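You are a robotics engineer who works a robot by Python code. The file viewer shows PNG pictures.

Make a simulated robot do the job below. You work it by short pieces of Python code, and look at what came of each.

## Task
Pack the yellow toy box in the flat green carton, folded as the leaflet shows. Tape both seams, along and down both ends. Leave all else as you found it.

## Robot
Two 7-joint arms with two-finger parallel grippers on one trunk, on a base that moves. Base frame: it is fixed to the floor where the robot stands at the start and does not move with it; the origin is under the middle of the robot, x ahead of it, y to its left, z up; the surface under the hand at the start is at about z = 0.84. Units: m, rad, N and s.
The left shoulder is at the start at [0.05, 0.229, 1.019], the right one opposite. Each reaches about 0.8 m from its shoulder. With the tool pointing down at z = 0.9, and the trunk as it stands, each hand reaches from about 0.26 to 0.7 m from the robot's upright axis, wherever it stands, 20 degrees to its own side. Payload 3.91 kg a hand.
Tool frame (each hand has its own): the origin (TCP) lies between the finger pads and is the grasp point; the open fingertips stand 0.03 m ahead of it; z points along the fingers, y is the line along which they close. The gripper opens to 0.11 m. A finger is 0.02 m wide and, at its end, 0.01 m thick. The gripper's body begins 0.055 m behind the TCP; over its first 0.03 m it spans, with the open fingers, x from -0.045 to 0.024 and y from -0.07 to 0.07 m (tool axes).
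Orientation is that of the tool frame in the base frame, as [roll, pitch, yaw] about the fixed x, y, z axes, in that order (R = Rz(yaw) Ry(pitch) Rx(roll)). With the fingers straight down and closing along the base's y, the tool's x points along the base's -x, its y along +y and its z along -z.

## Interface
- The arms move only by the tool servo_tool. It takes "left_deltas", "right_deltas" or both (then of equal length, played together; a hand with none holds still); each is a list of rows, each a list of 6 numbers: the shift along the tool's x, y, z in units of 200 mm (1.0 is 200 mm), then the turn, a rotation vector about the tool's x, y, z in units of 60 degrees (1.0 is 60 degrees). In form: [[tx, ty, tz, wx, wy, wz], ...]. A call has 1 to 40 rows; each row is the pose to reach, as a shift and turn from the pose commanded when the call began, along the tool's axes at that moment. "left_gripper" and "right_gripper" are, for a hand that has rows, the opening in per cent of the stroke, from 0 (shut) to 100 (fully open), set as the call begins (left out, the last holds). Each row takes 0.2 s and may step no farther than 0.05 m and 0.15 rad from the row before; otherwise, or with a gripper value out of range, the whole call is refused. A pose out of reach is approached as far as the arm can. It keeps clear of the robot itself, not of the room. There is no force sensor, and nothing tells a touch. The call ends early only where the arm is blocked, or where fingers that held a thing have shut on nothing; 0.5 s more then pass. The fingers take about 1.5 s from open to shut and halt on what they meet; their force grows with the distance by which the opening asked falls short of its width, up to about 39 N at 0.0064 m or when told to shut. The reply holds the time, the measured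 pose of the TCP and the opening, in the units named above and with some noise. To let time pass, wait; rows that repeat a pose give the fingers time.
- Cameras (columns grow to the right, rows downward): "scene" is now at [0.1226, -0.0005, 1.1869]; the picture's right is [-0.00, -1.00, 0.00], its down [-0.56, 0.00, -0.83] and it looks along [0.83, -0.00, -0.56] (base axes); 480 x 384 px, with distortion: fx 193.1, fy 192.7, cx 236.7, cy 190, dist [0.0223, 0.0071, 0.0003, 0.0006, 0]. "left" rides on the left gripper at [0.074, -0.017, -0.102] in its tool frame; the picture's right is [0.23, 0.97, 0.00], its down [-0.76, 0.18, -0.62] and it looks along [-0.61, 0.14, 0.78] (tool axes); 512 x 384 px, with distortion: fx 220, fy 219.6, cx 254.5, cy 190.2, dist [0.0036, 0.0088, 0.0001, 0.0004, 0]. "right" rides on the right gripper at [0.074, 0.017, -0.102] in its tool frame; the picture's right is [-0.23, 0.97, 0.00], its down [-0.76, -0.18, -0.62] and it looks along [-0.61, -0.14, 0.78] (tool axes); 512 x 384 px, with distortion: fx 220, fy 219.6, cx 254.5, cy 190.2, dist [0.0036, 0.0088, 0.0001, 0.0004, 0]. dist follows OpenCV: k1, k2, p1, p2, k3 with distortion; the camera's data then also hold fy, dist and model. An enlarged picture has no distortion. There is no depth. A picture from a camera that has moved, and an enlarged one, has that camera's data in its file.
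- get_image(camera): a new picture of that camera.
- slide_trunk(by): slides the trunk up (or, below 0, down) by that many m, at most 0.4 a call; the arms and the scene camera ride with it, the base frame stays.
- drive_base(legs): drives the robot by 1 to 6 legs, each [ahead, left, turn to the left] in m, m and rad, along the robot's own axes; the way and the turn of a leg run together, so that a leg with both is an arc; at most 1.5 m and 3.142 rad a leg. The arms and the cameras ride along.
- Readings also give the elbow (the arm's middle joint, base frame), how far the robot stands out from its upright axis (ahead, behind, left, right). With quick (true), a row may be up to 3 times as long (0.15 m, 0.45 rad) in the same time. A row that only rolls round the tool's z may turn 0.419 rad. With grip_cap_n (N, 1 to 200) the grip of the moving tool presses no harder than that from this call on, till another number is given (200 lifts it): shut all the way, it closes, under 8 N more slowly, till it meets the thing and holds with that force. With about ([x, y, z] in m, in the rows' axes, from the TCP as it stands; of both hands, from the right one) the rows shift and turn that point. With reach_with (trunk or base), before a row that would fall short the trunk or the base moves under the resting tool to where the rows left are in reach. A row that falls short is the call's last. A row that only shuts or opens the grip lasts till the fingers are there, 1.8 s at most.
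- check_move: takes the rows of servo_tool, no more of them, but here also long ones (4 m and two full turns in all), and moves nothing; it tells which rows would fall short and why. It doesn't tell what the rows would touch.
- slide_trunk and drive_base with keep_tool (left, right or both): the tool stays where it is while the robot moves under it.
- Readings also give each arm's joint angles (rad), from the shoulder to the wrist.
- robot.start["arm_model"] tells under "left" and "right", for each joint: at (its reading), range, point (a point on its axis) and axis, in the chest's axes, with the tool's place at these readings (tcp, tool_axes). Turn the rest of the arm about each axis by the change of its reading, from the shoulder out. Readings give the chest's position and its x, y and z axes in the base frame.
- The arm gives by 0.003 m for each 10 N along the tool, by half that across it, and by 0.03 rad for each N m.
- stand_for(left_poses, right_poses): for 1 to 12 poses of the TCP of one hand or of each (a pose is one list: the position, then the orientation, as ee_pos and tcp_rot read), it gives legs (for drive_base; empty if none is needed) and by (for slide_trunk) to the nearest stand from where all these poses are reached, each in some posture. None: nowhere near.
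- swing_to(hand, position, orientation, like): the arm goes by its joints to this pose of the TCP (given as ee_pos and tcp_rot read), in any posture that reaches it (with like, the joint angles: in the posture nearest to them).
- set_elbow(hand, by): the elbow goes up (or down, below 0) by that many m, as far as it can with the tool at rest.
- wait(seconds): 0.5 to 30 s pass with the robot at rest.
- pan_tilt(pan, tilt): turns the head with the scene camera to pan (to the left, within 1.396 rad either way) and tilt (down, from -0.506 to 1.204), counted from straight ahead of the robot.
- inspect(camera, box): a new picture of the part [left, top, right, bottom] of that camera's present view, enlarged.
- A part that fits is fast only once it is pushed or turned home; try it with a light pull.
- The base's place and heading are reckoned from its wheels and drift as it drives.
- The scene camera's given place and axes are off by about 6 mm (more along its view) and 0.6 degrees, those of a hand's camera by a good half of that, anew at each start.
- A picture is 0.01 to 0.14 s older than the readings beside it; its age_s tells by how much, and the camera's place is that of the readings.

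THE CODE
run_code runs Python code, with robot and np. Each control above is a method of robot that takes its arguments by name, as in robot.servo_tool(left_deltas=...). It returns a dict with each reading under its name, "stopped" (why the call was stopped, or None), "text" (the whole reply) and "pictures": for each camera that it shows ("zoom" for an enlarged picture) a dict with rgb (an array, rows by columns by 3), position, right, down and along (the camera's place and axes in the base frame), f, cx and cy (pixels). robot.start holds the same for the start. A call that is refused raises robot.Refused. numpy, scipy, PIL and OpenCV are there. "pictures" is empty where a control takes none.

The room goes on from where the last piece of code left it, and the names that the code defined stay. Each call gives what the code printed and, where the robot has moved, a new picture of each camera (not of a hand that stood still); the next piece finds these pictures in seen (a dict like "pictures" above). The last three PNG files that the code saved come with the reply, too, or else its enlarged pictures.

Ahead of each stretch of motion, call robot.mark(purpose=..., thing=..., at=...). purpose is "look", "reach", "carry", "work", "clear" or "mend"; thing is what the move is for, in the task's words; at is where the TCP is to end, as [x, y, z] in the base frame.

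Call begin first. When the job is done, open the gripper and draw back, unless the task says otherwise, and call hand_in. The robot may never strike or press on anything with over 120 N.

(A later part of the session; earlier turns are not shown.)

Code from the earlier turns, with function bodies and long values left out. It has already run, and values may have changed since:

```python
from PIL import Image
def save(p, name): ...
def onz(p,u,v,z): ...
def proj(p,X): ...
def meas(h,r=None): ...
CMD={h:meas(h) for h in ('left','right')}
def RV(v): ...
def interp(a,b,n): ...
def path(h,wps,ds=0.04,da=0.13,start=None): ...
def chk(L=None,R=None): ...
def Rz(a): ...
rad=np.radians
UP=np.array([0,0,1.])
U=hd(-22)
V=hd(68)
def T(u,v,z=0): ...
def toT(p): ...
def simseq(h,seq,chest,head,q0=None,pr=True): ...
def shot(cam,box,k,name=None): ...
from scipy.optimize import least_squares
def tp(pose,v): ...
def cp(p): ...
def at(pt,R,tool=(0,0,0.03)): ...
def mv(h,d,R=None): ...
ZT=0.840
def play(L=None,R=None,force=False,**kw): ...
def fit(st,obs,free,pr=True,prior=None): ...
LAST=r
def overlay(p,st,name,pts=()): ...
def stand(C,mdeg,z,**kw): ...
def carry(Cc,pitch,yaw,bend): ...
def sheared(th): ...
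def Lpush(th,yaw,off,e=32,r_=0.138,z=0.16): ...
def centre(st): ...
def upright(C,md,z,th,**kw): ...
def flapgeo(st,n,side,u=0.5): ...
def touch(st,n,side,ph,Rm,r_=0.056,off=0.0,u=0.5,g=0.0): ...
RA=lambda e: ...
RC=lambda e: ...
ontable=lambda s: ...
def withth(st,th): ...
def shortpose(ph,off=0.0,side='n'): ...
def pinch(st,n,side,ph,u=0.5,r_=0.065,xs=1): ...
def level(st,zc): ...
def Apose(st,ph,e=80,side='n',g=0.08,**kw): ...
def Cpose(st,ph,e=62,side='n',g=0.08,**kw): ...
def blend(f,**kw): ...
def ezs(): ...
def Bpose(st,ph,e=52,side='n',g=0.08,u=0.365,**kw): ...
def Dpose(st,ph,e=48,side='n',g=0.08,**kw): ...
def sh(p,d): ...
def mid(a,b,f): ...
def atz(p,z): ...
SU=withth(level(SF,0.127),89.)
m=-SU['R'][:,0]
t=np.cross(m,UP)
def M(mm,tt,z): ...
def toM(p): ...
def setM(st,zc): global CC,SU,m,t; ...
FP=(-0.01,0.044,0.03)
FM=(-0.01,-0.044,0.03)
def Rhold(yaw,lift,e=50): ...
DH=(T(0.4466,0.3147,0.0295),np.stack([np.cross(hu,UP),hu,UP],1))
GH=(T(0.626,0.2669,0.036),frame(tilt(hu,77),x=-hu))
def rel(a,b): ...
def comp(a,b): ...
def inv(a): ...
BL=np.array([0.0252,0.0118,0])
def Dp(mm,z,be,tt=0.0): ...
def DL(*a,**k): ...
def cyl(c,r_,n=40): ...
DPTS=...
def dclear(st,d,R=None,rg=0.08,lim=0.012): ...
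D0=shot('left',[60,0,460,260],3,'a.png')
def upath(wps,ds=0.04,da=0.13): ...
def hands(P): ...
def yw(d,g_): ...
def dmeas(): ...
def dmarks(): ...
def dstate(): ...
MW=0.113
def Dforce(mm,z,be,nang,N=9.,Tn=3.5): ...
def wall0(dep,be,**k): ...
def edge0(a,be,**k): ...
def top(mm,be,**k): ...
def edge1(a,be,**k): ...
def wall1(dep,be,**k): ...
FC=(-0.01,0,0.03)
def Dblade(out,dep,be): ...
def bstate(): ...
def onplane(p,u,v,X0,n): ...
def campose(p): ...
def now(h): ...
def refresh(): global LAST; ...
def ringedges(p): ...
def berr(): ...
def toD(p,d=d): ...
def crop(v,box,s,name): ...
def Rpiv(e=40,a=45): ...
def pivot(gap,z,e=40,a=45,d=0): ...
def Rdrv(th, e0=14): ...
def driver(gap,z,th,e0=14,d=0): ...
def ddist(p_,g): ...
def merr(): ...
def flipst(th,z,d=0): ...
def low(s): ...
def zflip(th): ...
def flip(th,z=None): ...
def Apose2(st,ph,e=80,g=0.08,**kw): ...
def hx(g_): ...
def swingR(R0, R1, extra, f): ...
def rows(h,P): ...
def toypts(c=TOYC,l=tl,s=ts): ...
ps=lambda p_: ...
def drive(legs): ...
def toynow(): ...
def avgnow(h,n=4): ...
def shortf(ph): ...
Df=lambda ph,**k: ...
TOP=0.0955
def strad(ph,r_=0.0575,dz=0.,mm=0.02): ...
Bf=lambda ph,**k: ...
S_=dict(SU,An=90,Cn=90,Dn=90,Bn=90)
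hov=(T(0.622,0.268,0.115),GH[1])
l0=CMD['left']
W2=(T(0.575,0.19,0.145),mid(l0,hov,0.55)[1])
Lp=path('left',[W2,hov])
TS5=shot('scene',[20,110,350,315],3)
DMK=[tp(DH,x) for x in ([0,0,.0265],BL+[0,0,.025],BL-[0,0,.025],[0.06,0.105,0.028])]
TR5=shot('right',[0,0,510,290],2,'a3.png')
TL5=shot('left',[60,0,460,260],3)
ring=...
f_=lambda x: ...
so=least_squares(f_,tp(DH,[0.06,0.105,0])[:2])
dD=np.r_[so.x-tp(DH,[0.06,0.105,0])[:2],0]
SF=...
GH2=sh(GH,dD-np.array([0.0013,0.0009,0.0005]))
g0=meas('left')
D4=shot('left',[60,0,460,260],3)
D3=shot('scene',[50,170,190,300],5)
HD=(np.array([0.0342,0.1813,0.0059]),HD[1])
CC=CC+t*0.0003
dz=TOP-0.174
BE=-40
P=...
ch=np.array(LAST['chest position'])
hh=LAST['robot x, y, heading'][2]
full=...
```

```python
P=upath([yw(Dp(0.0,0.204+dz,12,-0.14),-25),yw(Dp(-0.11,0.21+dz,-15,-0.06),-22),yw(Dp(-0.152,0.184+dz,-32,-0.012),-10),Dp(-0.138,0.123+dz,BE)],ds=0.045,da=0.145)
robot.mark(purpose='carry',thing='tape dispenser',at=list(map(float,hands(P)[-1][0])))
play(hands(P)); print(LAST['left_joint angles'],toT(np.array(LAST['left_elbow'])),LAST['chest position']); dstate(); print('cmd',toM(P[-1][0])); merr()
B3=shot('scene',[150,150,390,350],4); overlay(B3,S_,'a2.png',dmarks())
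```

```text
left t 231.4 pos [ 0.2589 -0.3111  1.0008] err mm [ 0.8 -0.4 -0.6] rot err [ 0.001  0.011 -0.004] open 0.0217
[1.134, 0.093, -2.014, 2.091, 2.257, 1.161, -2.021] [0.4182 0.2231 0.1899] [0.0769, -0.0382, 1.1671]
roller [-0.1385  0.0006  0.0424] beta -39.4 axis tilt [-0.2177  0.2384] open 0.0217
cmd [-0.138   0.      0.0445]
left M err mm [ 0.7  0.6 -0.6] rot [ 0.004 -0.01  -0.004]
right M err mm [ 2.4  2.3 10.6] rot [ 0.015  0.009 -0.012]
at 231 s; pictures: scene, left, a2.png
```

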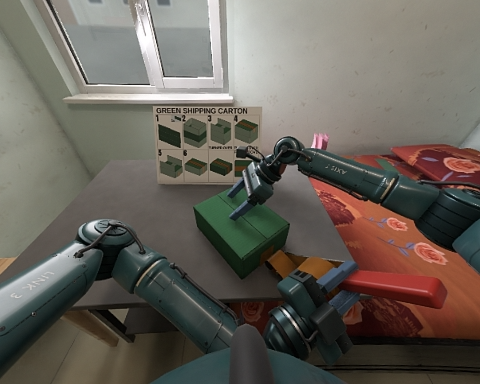

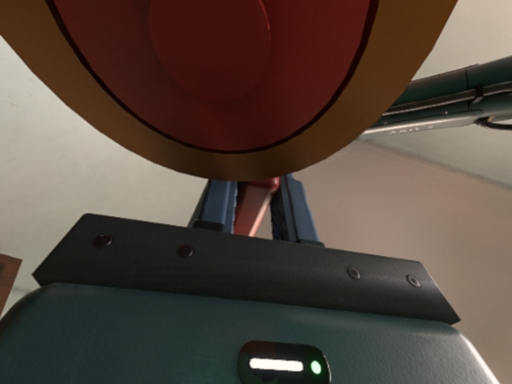

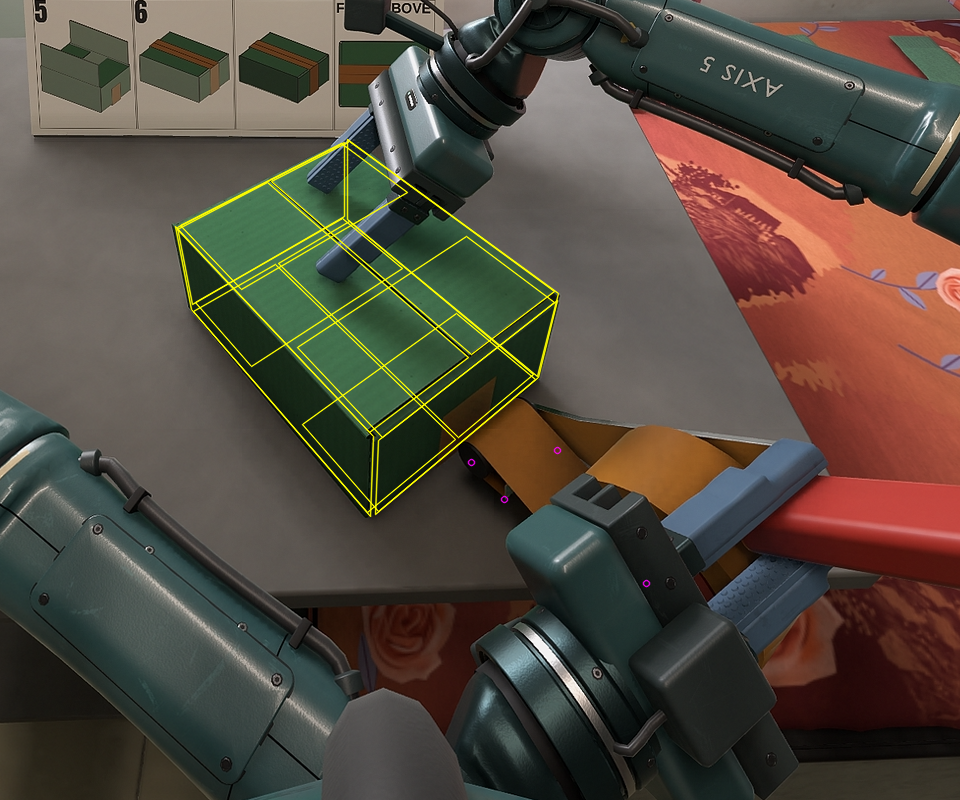

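```python
ch=np.array(LAST['chest position'])
q=simseq('left',[(str(i),)+p_ for i,p_ in enumerate(hands(full))],ch,hh)
Q=hands(upath(full,0.02,0.1)); print(len(Q),chk(L=Q[:40]))
```

```text
left 0            q [ 0.91  0.24 -1.78  2.12  2.22  0.91 -2.21] err 0.000/0.000 margin 0.39/0.39 elbow [0.38 0.27 0.14] wrist [ 0.28 -0.02  0.14]
left 1            q [ 1.08  0.22 -1.75  2.23  2.42  1.01 -2.17] err 0.000/0.000 margin 0.28/0.28 elbow [0.41 0.26 0.18] wrist [ 0.29 -0.01  0.19]
left 2            q [ 1.15  0.3  -1.69  2.27  2.48  1.   -1.98] err 0.000/0.000 margin 0.24/0.24 elbow [0.42 0.28 0.2 ] wrist [0.31 0.01 0.22]
left 3            q [ 1.26  0.49 -1.67  2.27  2.48  0.87 -1.64] err 0.000/0.000 margin 0.25/0.24 elbow [0.42 0.34 0.24] wrist [0.36 0.04 0.23]
left 4            q [ 1.36  0.74 -1.61  2.11  2.37  0.6  -0.97] err 0.000/0.000 margin 0.40/0.28 elbow [0.38 0.41 0.27] wrist [0.45 0.12 0.25]
left 5            q [ 1.25  0.82 -1.43  1.86  2.1   0.34 -0.36] err 0.000/0.000 margin 0.66/0.52 elbow [0.36 0.43 0.26] wrist [0.53 0.18 0.24]
left 6            q [ 1.17  0.77 -1.3   1.48  1.08  0.21  1.01] err 0.000/0.000 margin 1.03/0.83 elbow [0.37 0.42 0.24] wrist [0.61 0.24 0.22]
left 7            q [ 1.23  0.73 -1.43  1.27  0.88  0.32  1.5 ] err 0.000/0.000 margin 1.13/1.13 elbow [0.38 0.4  0.25] wrist [0.64 0.26 0.19]
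left 8            q [ 1.08  0.68 -1.33  1.2   0.74  0.38  1.47] err 0.000/0.000 margin 1.08/1.08 elbow [0.37 0.39 0.21] wrist [0.63 0.26 0.14]
left 9            q [ 0.89  0.7  -1.04  1.52  0.59  0.2   1.  ] err 0.000/0.000 margin 0.99/0.99 elbow [0.35 0.4  0.18] wrist [0.59 0.22 0.17]
33 every row is in reach
at 231 s; pictures: scene
```

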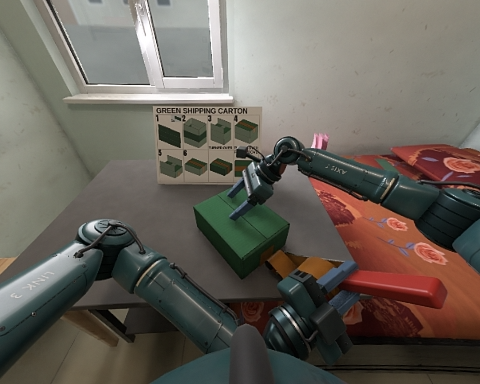

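```python
P=[Dp(-0.131,0.0445,BE),wall0(0.051,BE,N=2,Tn=0),wall0(0.051,BE,Tn=0),wall0(0.050,BE,Tn=0),wall0(0.045,BE),wall0(0.035,BE+1),wall0(0.025,BE+2),wall0(0.015,BE+4)]
robot.mark(purpose='work',thing='tape on the second seam',at=list(map(float,hands(full)[-2][0])))
play(hands(P)); dstate(); print('cmd',toM(P[-1][0])); merr()
B3=shot('scene',[220,215,320,305],6); overlay(B3,None,'a1.png',dmarks())
B4=shot('scene',[150,150,390,350],4); overlay(B4,S_,'a2.png')
```

```text
left t 233.5 pos [ 0.2834 -0.3038  1.0547] err mm [-2.8 -1.   0.4] rot err [-0.003  0.019 -0.006] open 0.0217
roller [-0.1227  0.0006  0.0856] beta -34.9 axis tilt [-0.32    0.1407] open 0.0217
cmd [-0.1173  0.      0.0877]
left M err mm [-3.   0.2  0.4] rot [ 0.003 -0.019 -0.006]
right M err mm [ 4.4  2.2 10.3] rot [ 0.014  0.014 -0.012]
at 234 s; pictures: scene, left, a1.png, a2.png
```

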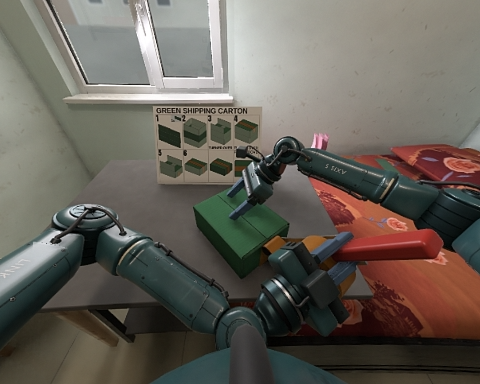

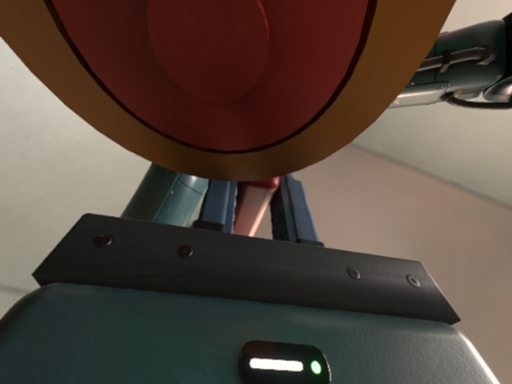

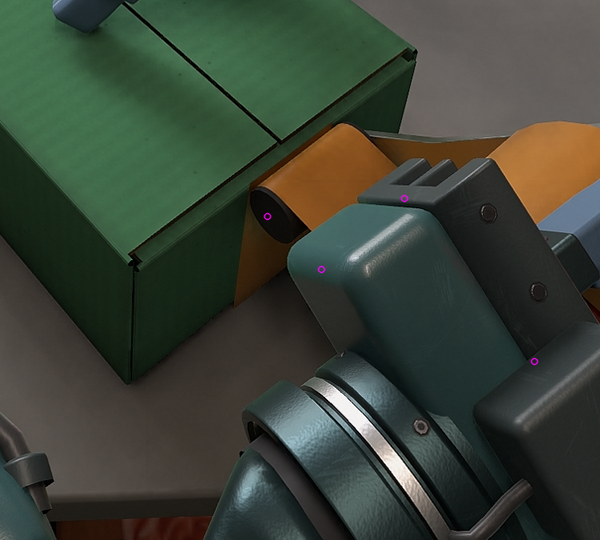

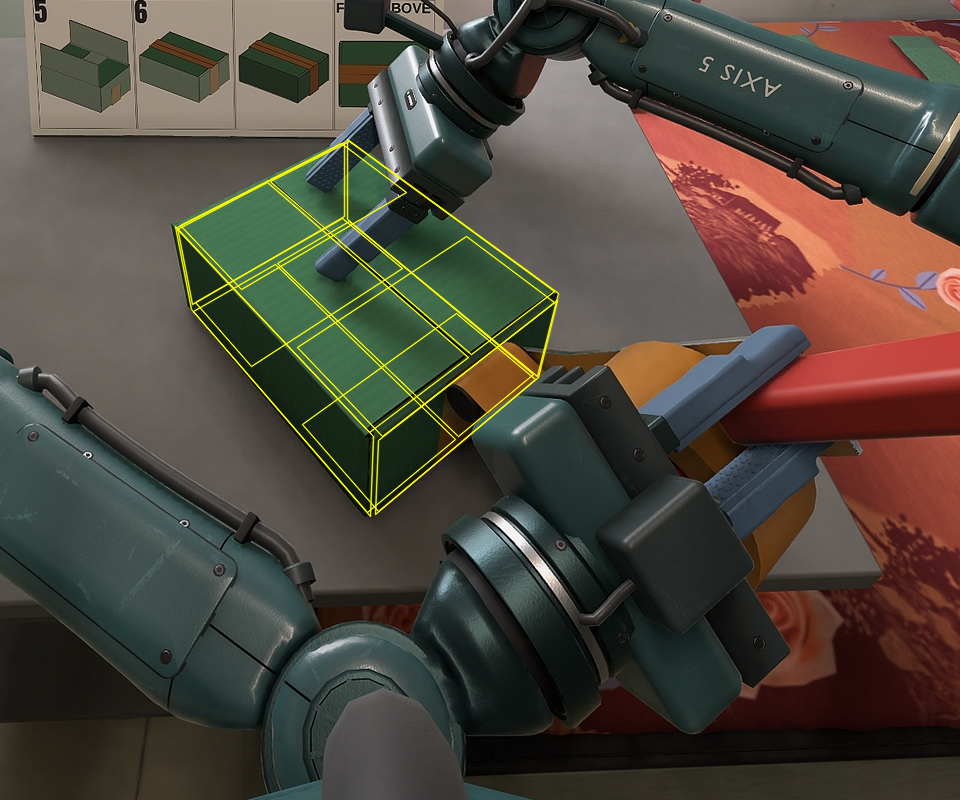

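```python
P=[wall0(0.006,-34,Tn=2.5),edge0(-65,-32,Tn=2.5),edge0(-42,-30,Tn=2.5),edge0(-20,-28,Tn=2.5),edge0(0,-26,Tn=2.5),top(-0.095,-23,Tn=2.5),top(-0.08,-19,Tn=2.5),top(-0.061,-16,Tn=2.5)]
print([x for x in dclear(S_,P[-1],meas('right'),lim=0.012) if x[1][0]=='r'])
play(hands(P)); dstate(); print('cmd',toM(P[-1][0])); merr()
B3=shot('scene',[210,200,320,300],6); overlay(B3,None,'a1.png',dmarks())
B2=shot('right',[0,0,510,384],2,'a2.png')
```

```text
[]
left t 235.6 pos [ 0.3901 -0.2741  1.1096] err mm [ 1.5 -0.1 -0.4] rot err [-0.001 -0.008  0.001] open 0.0217
roller [-0.0596  0.0009  0.1054] beta -16.4 axis tilt [ 0.0652 -0.1757] open 0.0217
cmd [-0.0623 -0.      0.1051]
left M err mm [ 1.4  0.5 -0.4] rot [-0.003  0.008  0.001]
right M err mm [ 4.4  2.2 10.2] rot [ 0.014  0.011 -0.009]
at 236 s; pictures: scene, left, a1.png, a2.png
```

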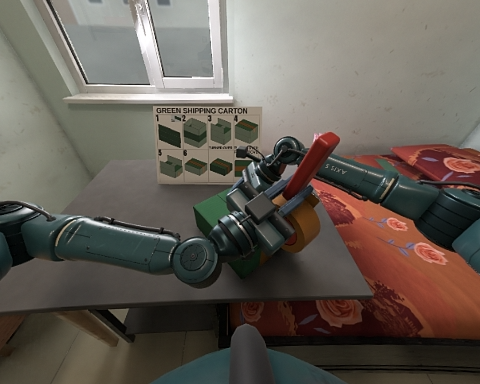

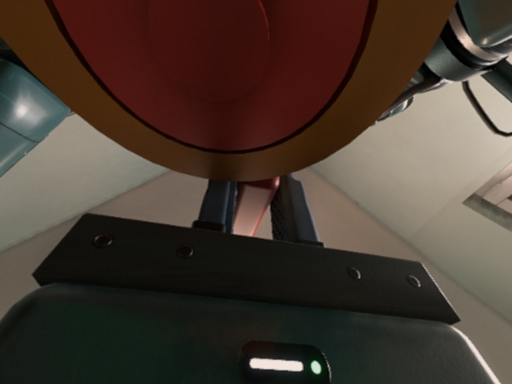

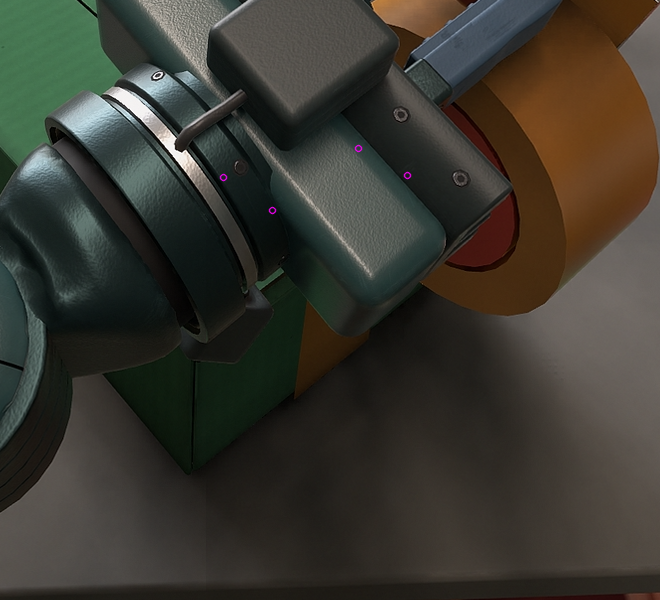

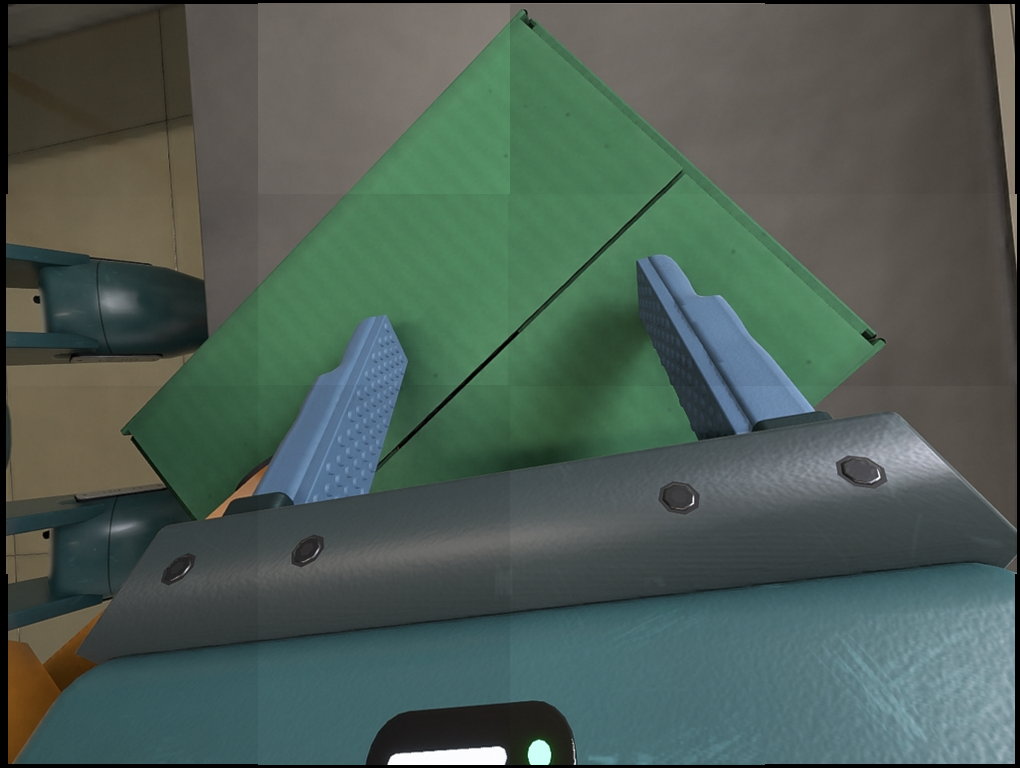

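```python
h2=at(M(0.035,0.063,TOP-0.007),Rhold(8,0,52),FC)
Rp=path('right',[mv('right',UP*0.020+m*0.004)+(0.01,),sh(h2,UP*0.018)])
robot.mark(purpose='reach',thing='green carton',at=list(map(float,h2[0])))
play([mv('left',-UP*0.0035)],Rp); merr(); dstate()
B2=shot('right',[0,0,510,384],2); overlay(B2,S_,'a2.png',dmarks()); save(B2,'a1.png')
```

```text
left t 237.4 pos [ 0.3883 -0.2762  1.1092] err mm [-0.3 -2.2  2.7] rot err [ 0.002 -0.016  0.003] open 0.0217
right t 237.4 pos [ 0.5854 -0.3054  0.9824] err mm [ 3.3 -3.4  6.1] rot err [ 0.015 -0.006 -0.009] open 0.08
left M err mm [-0.9  2.   2.7] rot [-0.002  0.016  0.003]
right M err mm [2.3 4.1 6.1] rot [ 0.012  0.01  -0.009]
roller [-0.0605  0.0021  0.1057] beta -16.9 axis tilt [ 0.1838 -0.1348] open 0.0217
at 237 s; pictures: scene, right, a2.png, a1.png
```

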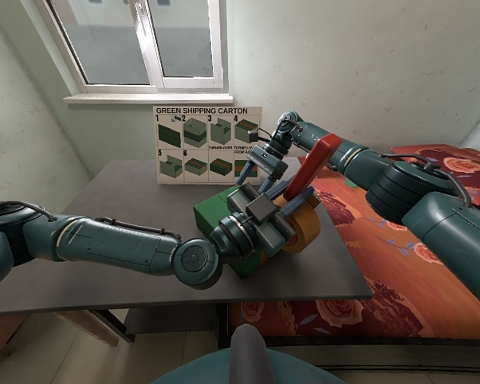

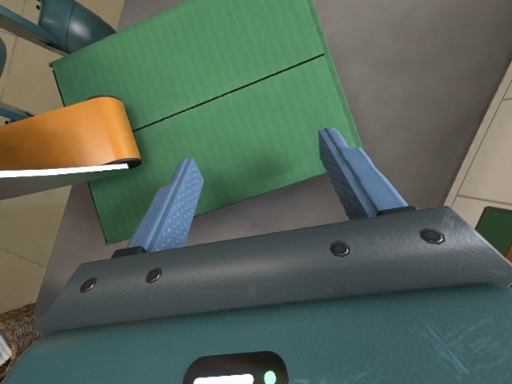

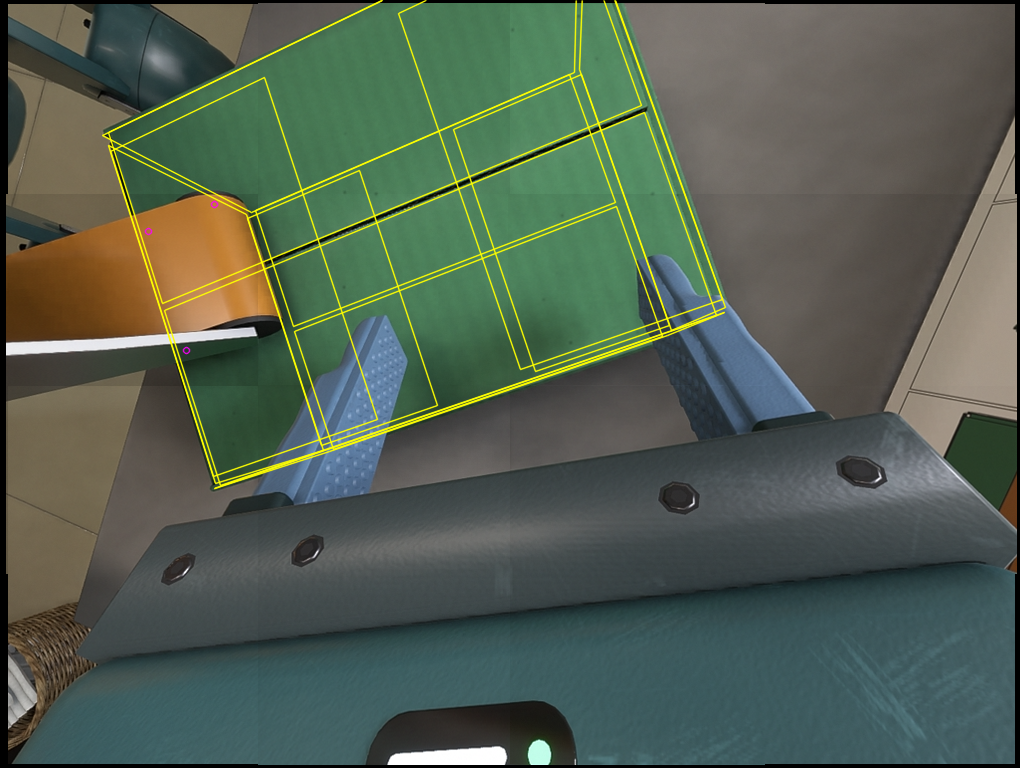

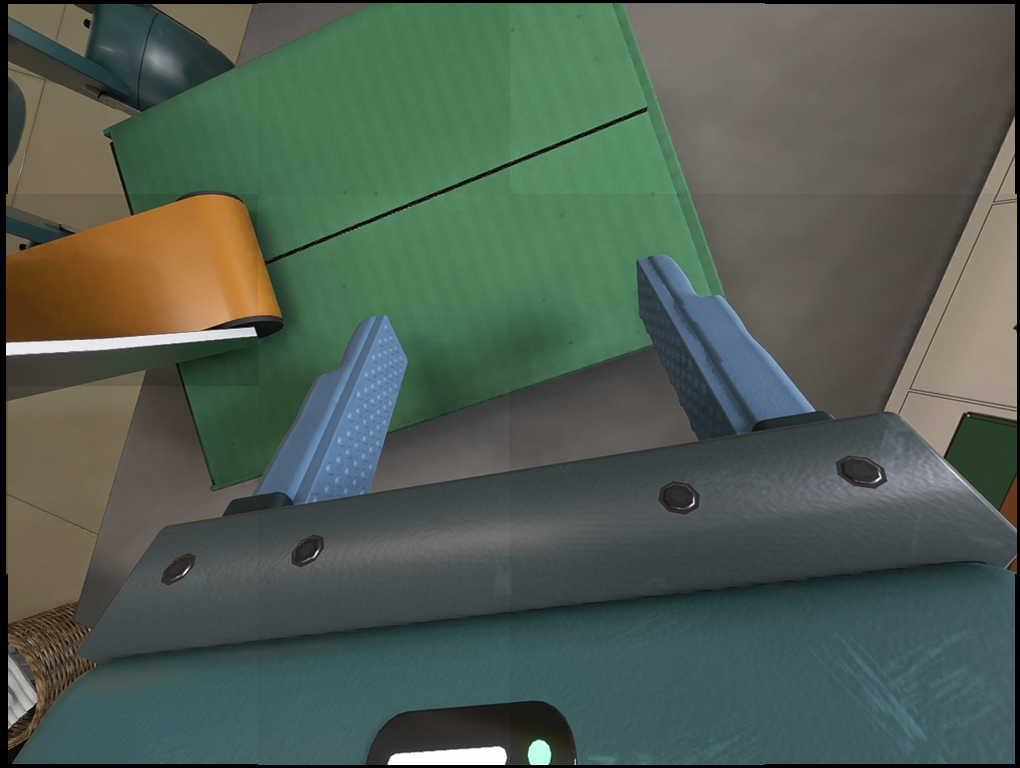

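```python
CMD['right']=avgnow('right')
h2=at(M(0.036,0.064,TOP-0.0075),Rhold(8,0,52),FC)
play(R=path('right',[h2+(0.01,)])); merr(); print(toM(tp(meas('right'),FP)),toM(tp(meas('right'),FM)))
P=[sh(top(mm,be,Tn=2,N=10),-UP*dz_) for mm,be,dz_ in [(-0.045,-10,.003),(-0.025,-3,.0025),(-0.005,4,.002),(0.015,11,.002),(0.035,18,.002),(0.055,25,.002),(0.073,32,.002),(0.09,39,.002),(0.102,45,.002)]]
for d in P+[wall1(0.01,58),wall1(0.05,58),wall1(0.05,30)]: print([x for x in dclear(S_,d,meas('right'),lim=0.012) if x[0][0]=='l' and (x[0]!='lroller' or x[1][0]=='r')],end=' ')
robot.mark(purpose='work',thing='tape on the second seam',at=list(map(float,hands([wall1(0.058,55)])[0][0])))
play(hands(P)); dstate(); print('cmd',toM(P[-1][0])); merr(); print(LAST['left_joint angles'])
B3=shot('scene',[160,160,320,300],5); overlay(B3,None,'a2.png',dmarks())
B2=shot('right',[0,0,510,300],2,'a1.png')
```

```text
right t 238.4 pos [ 0.5845 -0.3026  0.9647] err mm [1.2 0.1 6.9] rot err [-0.003  0.001 -0.008] open 0.08
left M err mm [-1.1  1.7  2.6] rot [-0.005  0.018  0.001]
right M err mm [1.2 0.2 6.9] rot [-0.003 -0.002 -0.008]
[0.0807 0.0708 0.0948] [-0.0063  0.0578  0.0949]
[] [('lroller', 'rtip', 15)] [('lroller', 'rtip', 16)] [('lroller', 'rtip', 17), ('lblade', 'rtip', 20)] [] [] [] [] [] [] [('lblade', 'A', 4)] [('lblade', 'A', 9)] left t 240.8 pos [ 0.7344 -0.1769  1.0938] err mm [1.4 0.2 1.9] rot err [-0.011  0.035  0.002] open 0.0217
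roller [0.1046 0.0005 0.1053] beta 47.1 axis tilt [ 0.0976 -0.055 ] open 0.0217
cmd [ 0.1086 -0.      0.0995]
left M err mm [1.4 0.2 1.9] rot [-0.001 -0.036  0.002]
right M err mm [1.2 0.2 6.9] rot [-0.003 -0.002 -0.008]
[0.892, 0.656, -0.84, 1.477, 2.386, -0.145, -0.511]
at 241 s; pictures: scene, right, left, a2.png, a1.png
```

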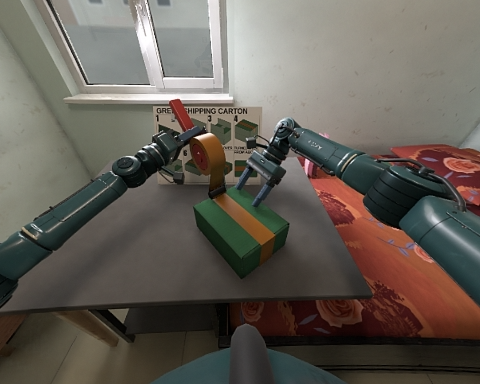

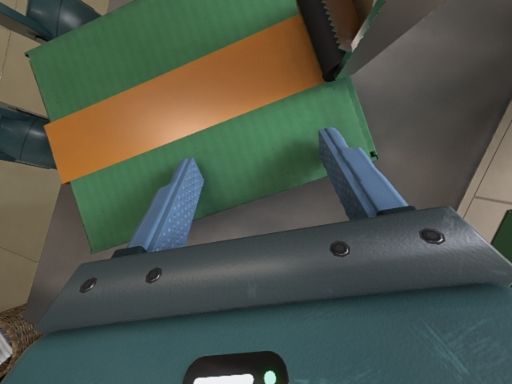

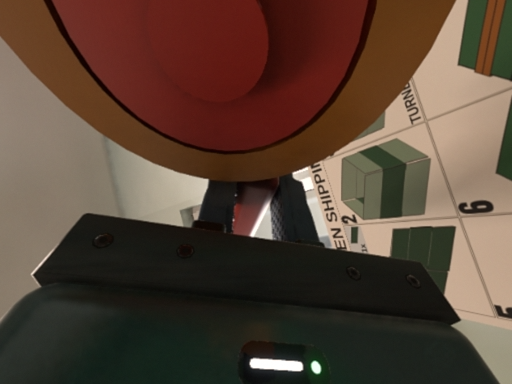

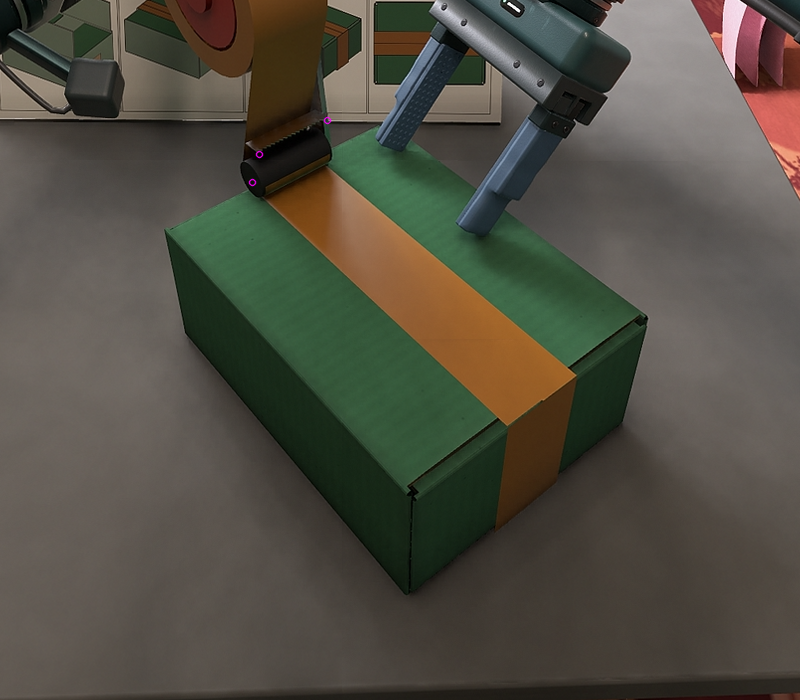

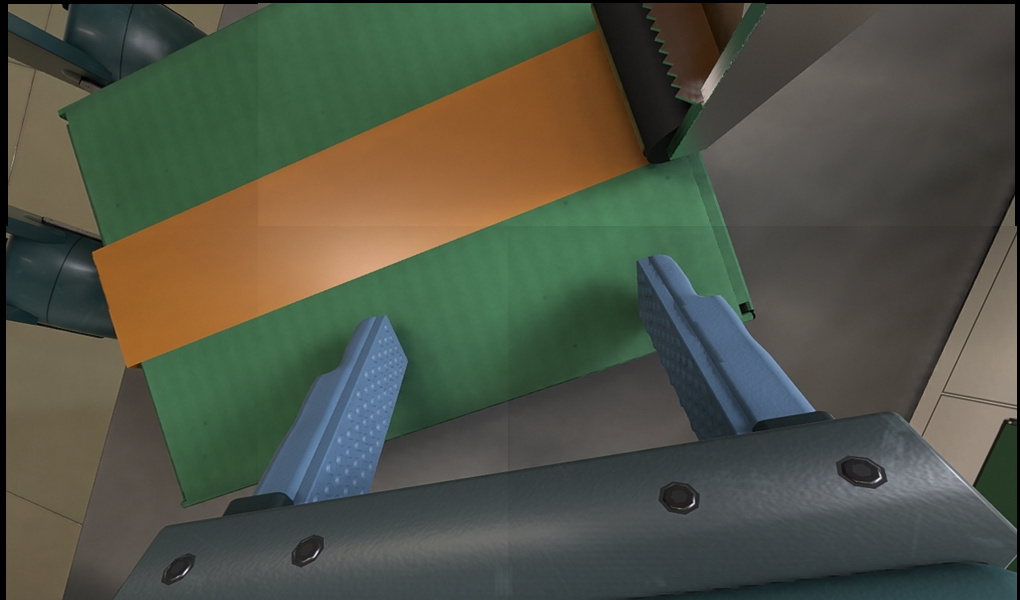

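```python
kw=dict(N=10,Tn=1.0); BI2=-m*0.002-UP*0.0015
P=[edge1(15,49,**kw),edge1(35,53,**kw),edge1(55,56,**kw),edge1(75,58,**kw),wall1(0.008,59,**kw),wall1(0.019,59,**kw),wall1(0.03,58,**kw),wall1(0.041,56,**kw),wall1(0.051,53,**kw),wall1(0.058,50,**kw)]
P=[sh(p_,BI2) for p_ in P]
play(hands(P)); dstate(); bstate(); print('cmd',toM(P[-1][0])); merr(); print(LAST['left_joint angles'])
q1=shot('right',[260,0,430,130],6,'a1.png')
```

```text
left t 243.2 pos [ 0.7623 -0.1628  1.0353] err mm [10.2  8.9 12.1] rot err [-0.042  0.076  0.008] open 0.0277
roller [ 0.1162 -0.0022  0.0631] beta 54.8 axis tilt [ 0.5081 -1.0868] open 0.0277
blade out, depth [-1.6  5. ]
cmd [0.1156 0.     0.0405]
left M err mm [12.2 -5.8 12.1] rot [-0.019 -0.085  0.008]
right M err mm [-2.6 -1.   7.7] rot [-0.005 -0.004 -0.005]
[0.742, 0.508, -0.611, 1.286, 2.349, -0.326, -0.565]
at 243 s; pictures: scene, left, a1.png
```

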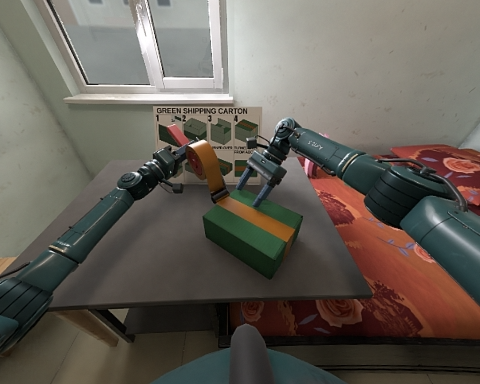

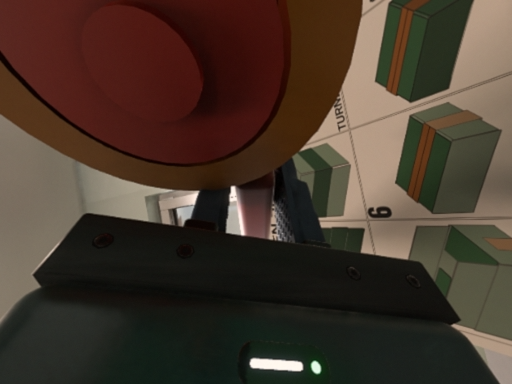

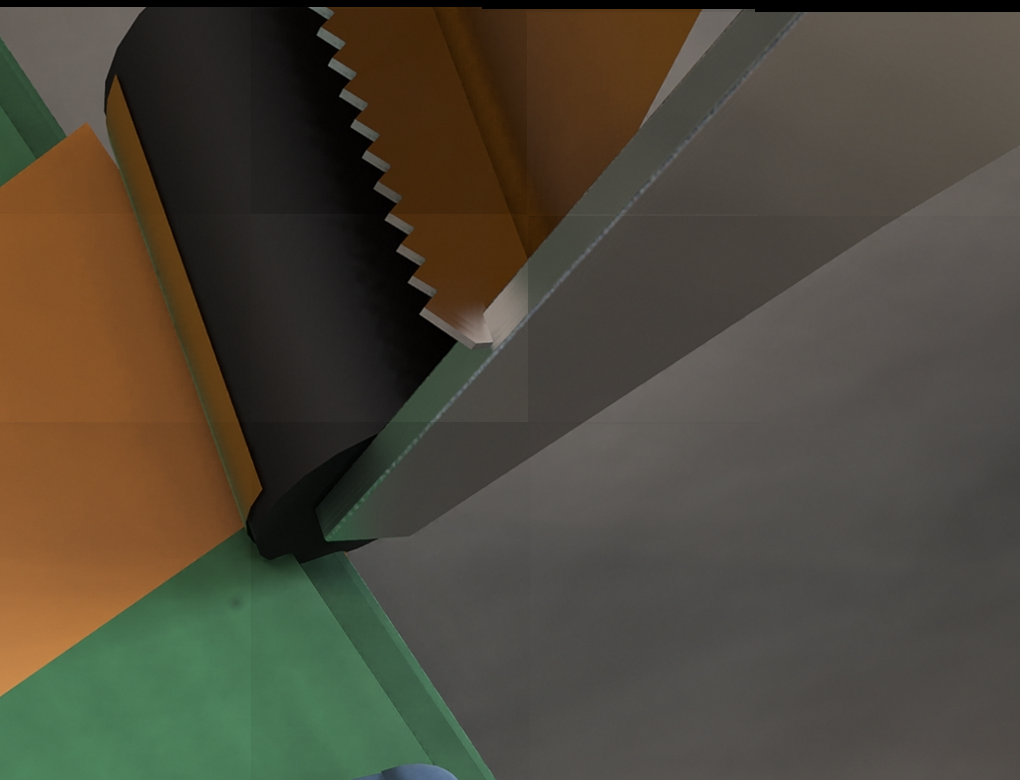

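```python
TS5=shot('scene',[150,115,350,300],4,'a2.png'); TR5=shot('right',[0,0,510,300],2,'a1.png'); ZS=shot('scene',[185,160,270,230],6,'a3.png')
```

```text
at 243 s; pictures: a2.png, a1.png, a3.png
```

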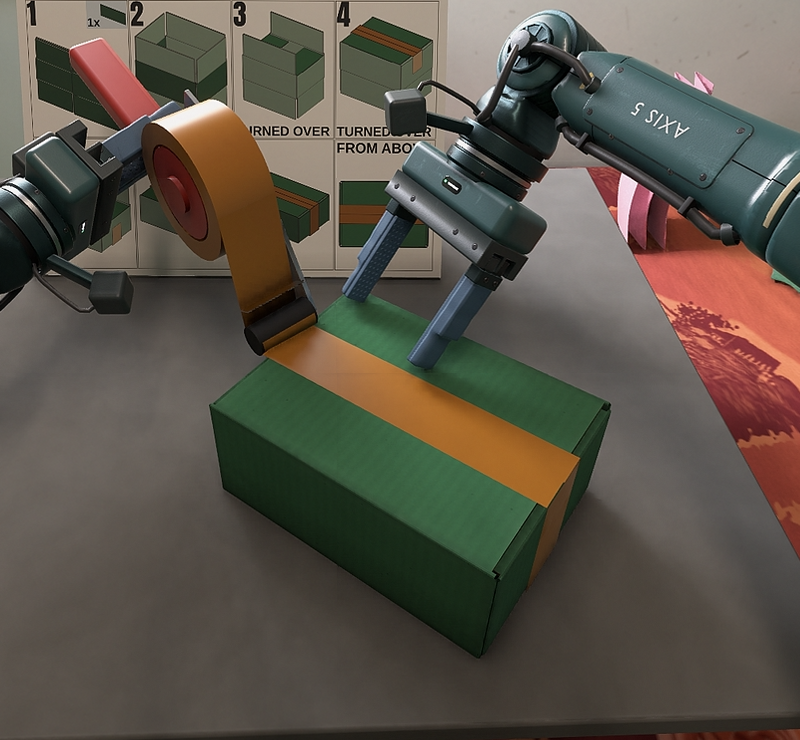

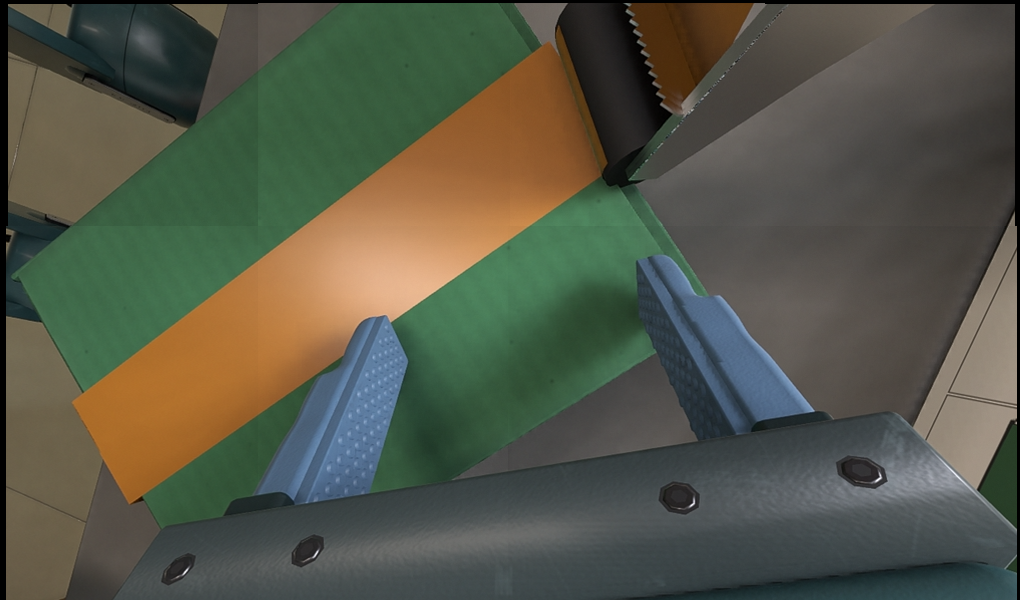

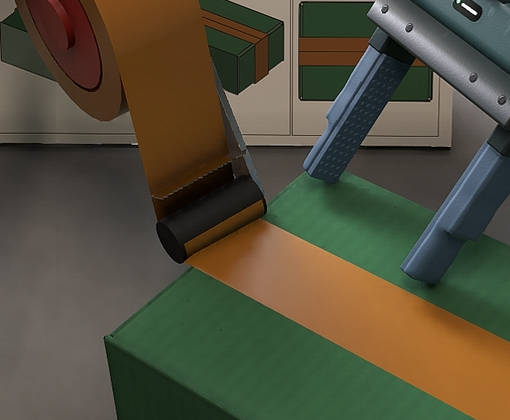

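```python
obs=[(TS5,208,404,('D',1,'n',None,1)),(TS5,493,573,('D',0,'n',None,1)),(TS5,610,402,('B',1,'n',None,1)),(TS5,479,658,('D',0,'f',None,1)),(TS5,223,488,('D',1,'f',None,1)),(TR5,13,273,('D',0,'n',None,1)),(ZS,104,337,('D',1,'n',None,1))]
R13=Rz(rad(13)); S0=dict(S_,R=R13@S_['R'],p=M(0.08,0.05,0)+R13@(S_['p']-M(0.08,0.05,0)))
S5=fit(S0,obs,[],prior=ontable)
print(toM(centre(S5)),toT(centre(S5)),np.degrees(np.arctan2(-S5['R'][1,0],-S5['R'][0,0]))+22)
def toM5(p_): c=centre(S5); mm=-S5['R'][:,0]; tt=np.cross(mm,UP); d=p_-c; return np.array([d@mm,d@tt,p_[2]-ZT]).round(4)
for uv in [(72,401),(131,503),(549,43),(601,176),(497,4),(512,4),(619,187),(635,185),(677,255)]: print(uv,toM5(onz(cp(TR5),*uv,ZT+0.0945)))
# dispenser: turn about the grip and shift along the handle
def dfit(obsd):
    d0=dmeas()
    def mk(x): 
        R=d0[1]@RV(x[3:]); return (tp(d0,HD[0]+x[:3])-R@HD[0],R)
    def f(x):
        d=mk(x); return np.concatenate([(proj(cp(p_),tp(d,k))[0]-[u_,v_])/p_['f']/0.002 for p_,u_,v_,k in obsd]+[x[:3]/0.003,x[3:]/np.array([0.02,0.02,0.3])])
    so=least_squares(f,np.zeros(6)); print(so.fun.round(1)); print('shift',so.x[:3].round(4),'turn',np.degrees(so.x[3:]).round(1)); return mk(so.x)
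dd=dfit([(ZS,171,243,[0,0,0.0265]),(TS5,177,193,[0.06,0.105,0.028]),(q1,419,314,BL-[0,0,0.025]),(ZS,159,203,BL+[0,0,0.025]),(ZS,230,162,BL-[0,0,0.025])])
print('roller',toM(dd[0]),toM5(dd[0]),'fingers',toM5(tp(meas('right'),FP)),toM5(tp(meas('right'),FM)))
mk_=lambda d:[tp(d,[0.012*np.cos(a),0.012*np.sin(a),zz]) for a in np.linspace(0,2*np.pi,12,endpoint=False) for zz in (-0.0265,0.0265)]+[tp(d,x) for x in (BL+[0,0,.025],BL-[0,0,.025],[0.06,0.105,0.028])]
overlay(TS5,S5,'a2.png',mk_(dd)); overlay(TR5,S5,'a1.png',mk_(dd))
X=np.array([toT(x) for x in dd[0]+DPTS['handle']@dd[1].T]); print('leaflet gap',((0.835+0.55*X[:,2]-X[:,0])/1.14).min())
```

```text
res [1.2 2.3 1.1 1.9 0.3 0.  0.3]
{} p [ 0.5653 -0.1465  0.8891] rpy [ -90.0968   -0.07   -150.6123]
[-0.0281  0.0223  0.0491] [ 0.5728 -0.0592  0.0491] 51.387748250637
(72, 401) [-0.1168 -0.0253  0.0945]
(131, 503) [-0.1168  0.0234  0.0945]
(549, 43) [ 0.1135 -0.0242  0.0945]
(601, 176) [0.1037 0.0235 0.0945]
(497, 4) [ 0.1065 -0.0463  0.0945]
(512, 4) [ 0.1105 -0.043   0.0945]
(619, 187) [0.1066 0.03   0.0945]
(635, 185) [0.1111 0.0325 0.0945]
(677, 255) [0.1099 0.0598 0.0945]
[-3.3  1.6 -0.3  1.5  0.2 -0.1 -0.  -0.8  4.9 -1.2  0.4  0.6  0.1 -0.3
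  0.5  0.8]
shift [0.0013 0.0019 0.0002] turn [-0.4  0.6 13.2]
roller [ 0.0901 -0.0041  0.0981] [0.1211 0.0023 0.0981] fingers [0.0908 0.0707 0.0955] [0.0091 0.0377 0.0958]
leaflet gap 0.08394716939352709
at 243 s; pictures: a2.png, a1.png
```

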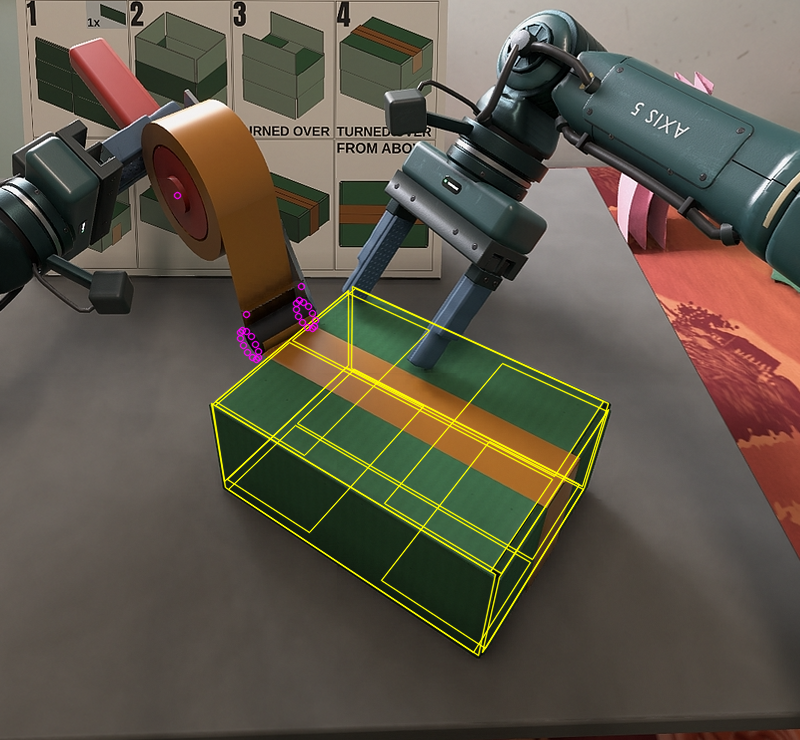

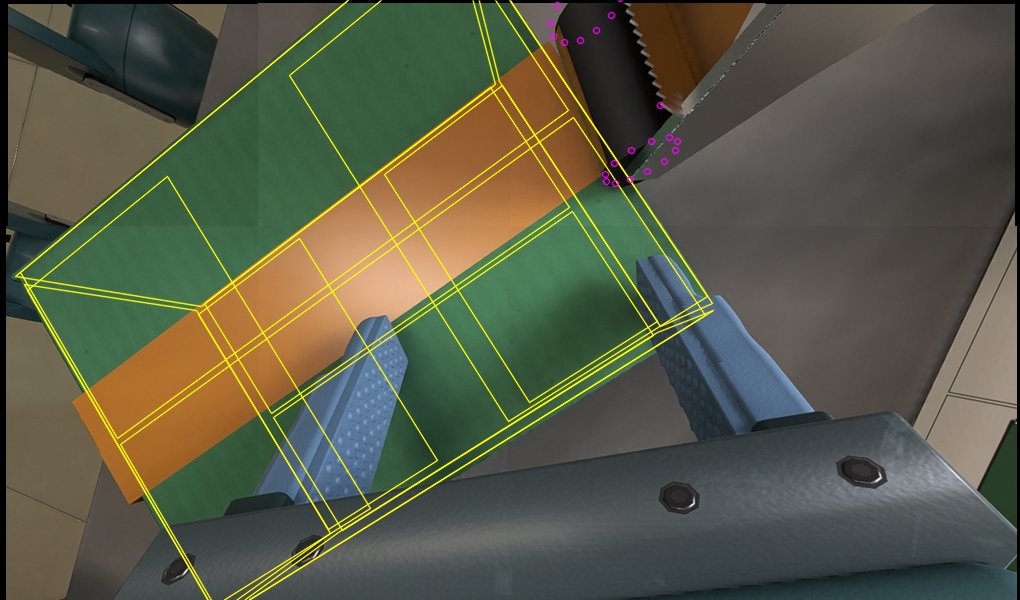

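```python
Rm=np.stack([-m,UP,-t],1).T@dd[1]; be_=np.degrees(np.arctan2(Rm[1,0],Rm[0,0])); c_=toM(dd[0]); print(be_)
BI2=-m*0.0017-UP*0.0005
d1=sh(sh(Dforce(c_[0],c_[2]+0.0015,be_-2,20,N=4,Tn=0.5),t*c_[1]),BI2)
H1=interp(CMD['left'],comp(d1,HD),5)
S5['th']=90.; setM(S5,0.0475); S_=dict(SU); CC=CC-t*0.0005-m*0.0007; BI2=-m*0.0017-UP*0.0005
d2=sh(Dforce(0.1155,0.1005,63,25,N=5,Tn=0.5),BI2)
H2=hands(interp(d1,d2,4))
print([x for x in dclear(S_,d2,meas('right'),lim=0.012) if x[0][0]=='l'])
robot.mark(purpose='mend',thing='tape on the second seam',at=list(map(float,H2[-1][0])))
play(H1+H2); dstate(); print('cmd',toM(d2[0])); merr(); print(LAST['left_joint angles'])
TS5=shot('scene',[150,115,350,300],4); TR5=shot('right',[0,0,510,300],2)
overlay(TS5,S_,'a2.png',mk_(dmeas())); overlay(TR5,None,'a1.png',mk_(dmeas())+[M(MW,tt,TOP) for tt in np.linspace(-0.04,0.06,6)])
```

```text
68.08717264285889
[('lroller', 'A', -1), ('lroller', 'An', 0), ('lroller', 'Bn', -1), ('lroller', 'Dn', -1)]
left t 245.6 pos [ 0.734  -0.1362  1.0486] err mm [ 1.2 -0.2 -1.1] rot err [ 0.004 -0.    -0.003] open 0.022
roller [ 0.1164 -0.0001  0.0955] beta 62.9 axis tilt [-0.19    0.1694] open 0.022
cmd [0.1153 0.     0.0969]
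left M err mm [ 1.   0.7 -1.1] rot [ 0.003  0.002 -0.003]
right M err mm [ 0.  -1.5  6.8] rot [-0.001 -0.004 -0.002]
[0.848, 0.789, -0.993, 1.656, 2.482, 0.269, -0.309]
at 246 s; pictures: scene, left, a2.png, a1.png
```

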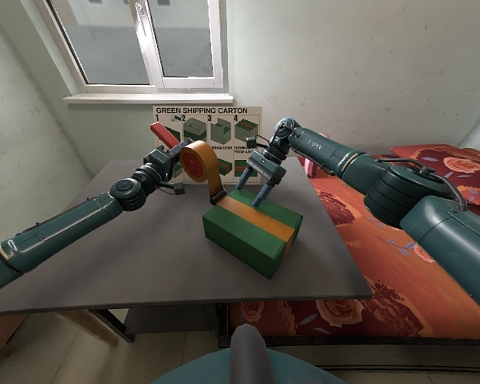

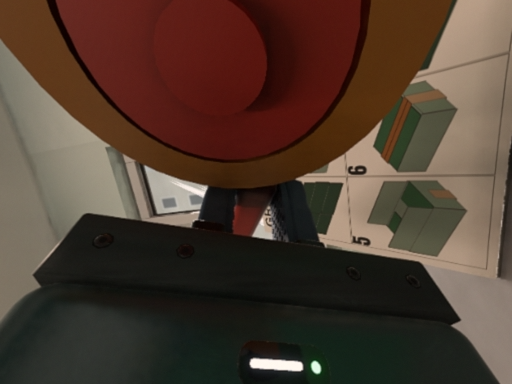

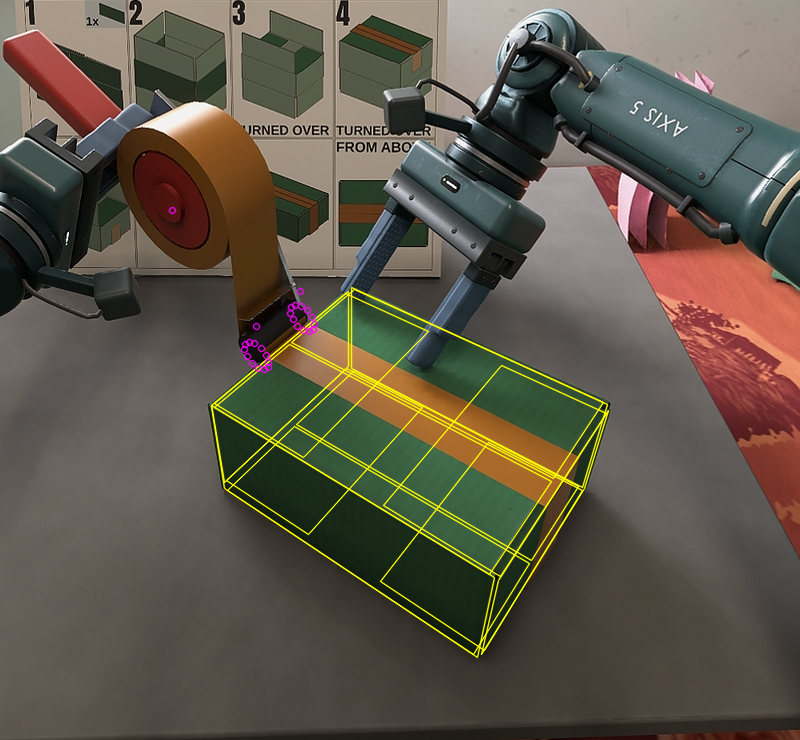

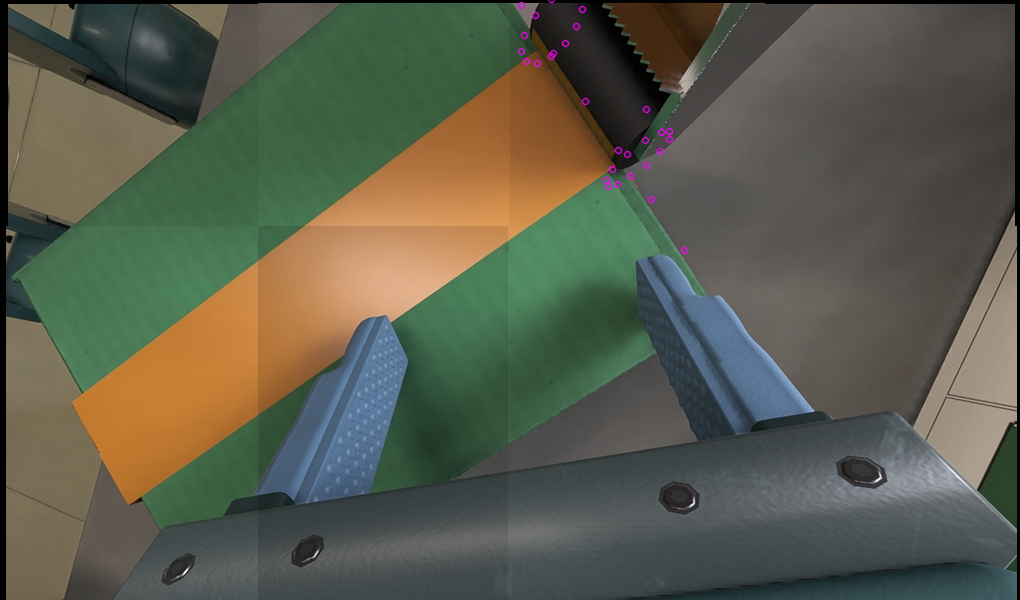

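```python
q1=shot('right',[230,0,400,130],6,'a1.png'); ZS=shot('scene',[170,135,255,220],6,'a2.png'); D5=shot('left',[0,0,500,240],2,'a3.png')
```

```text
at 246 s; pictures: a1.png, a2.png, a3.png
```

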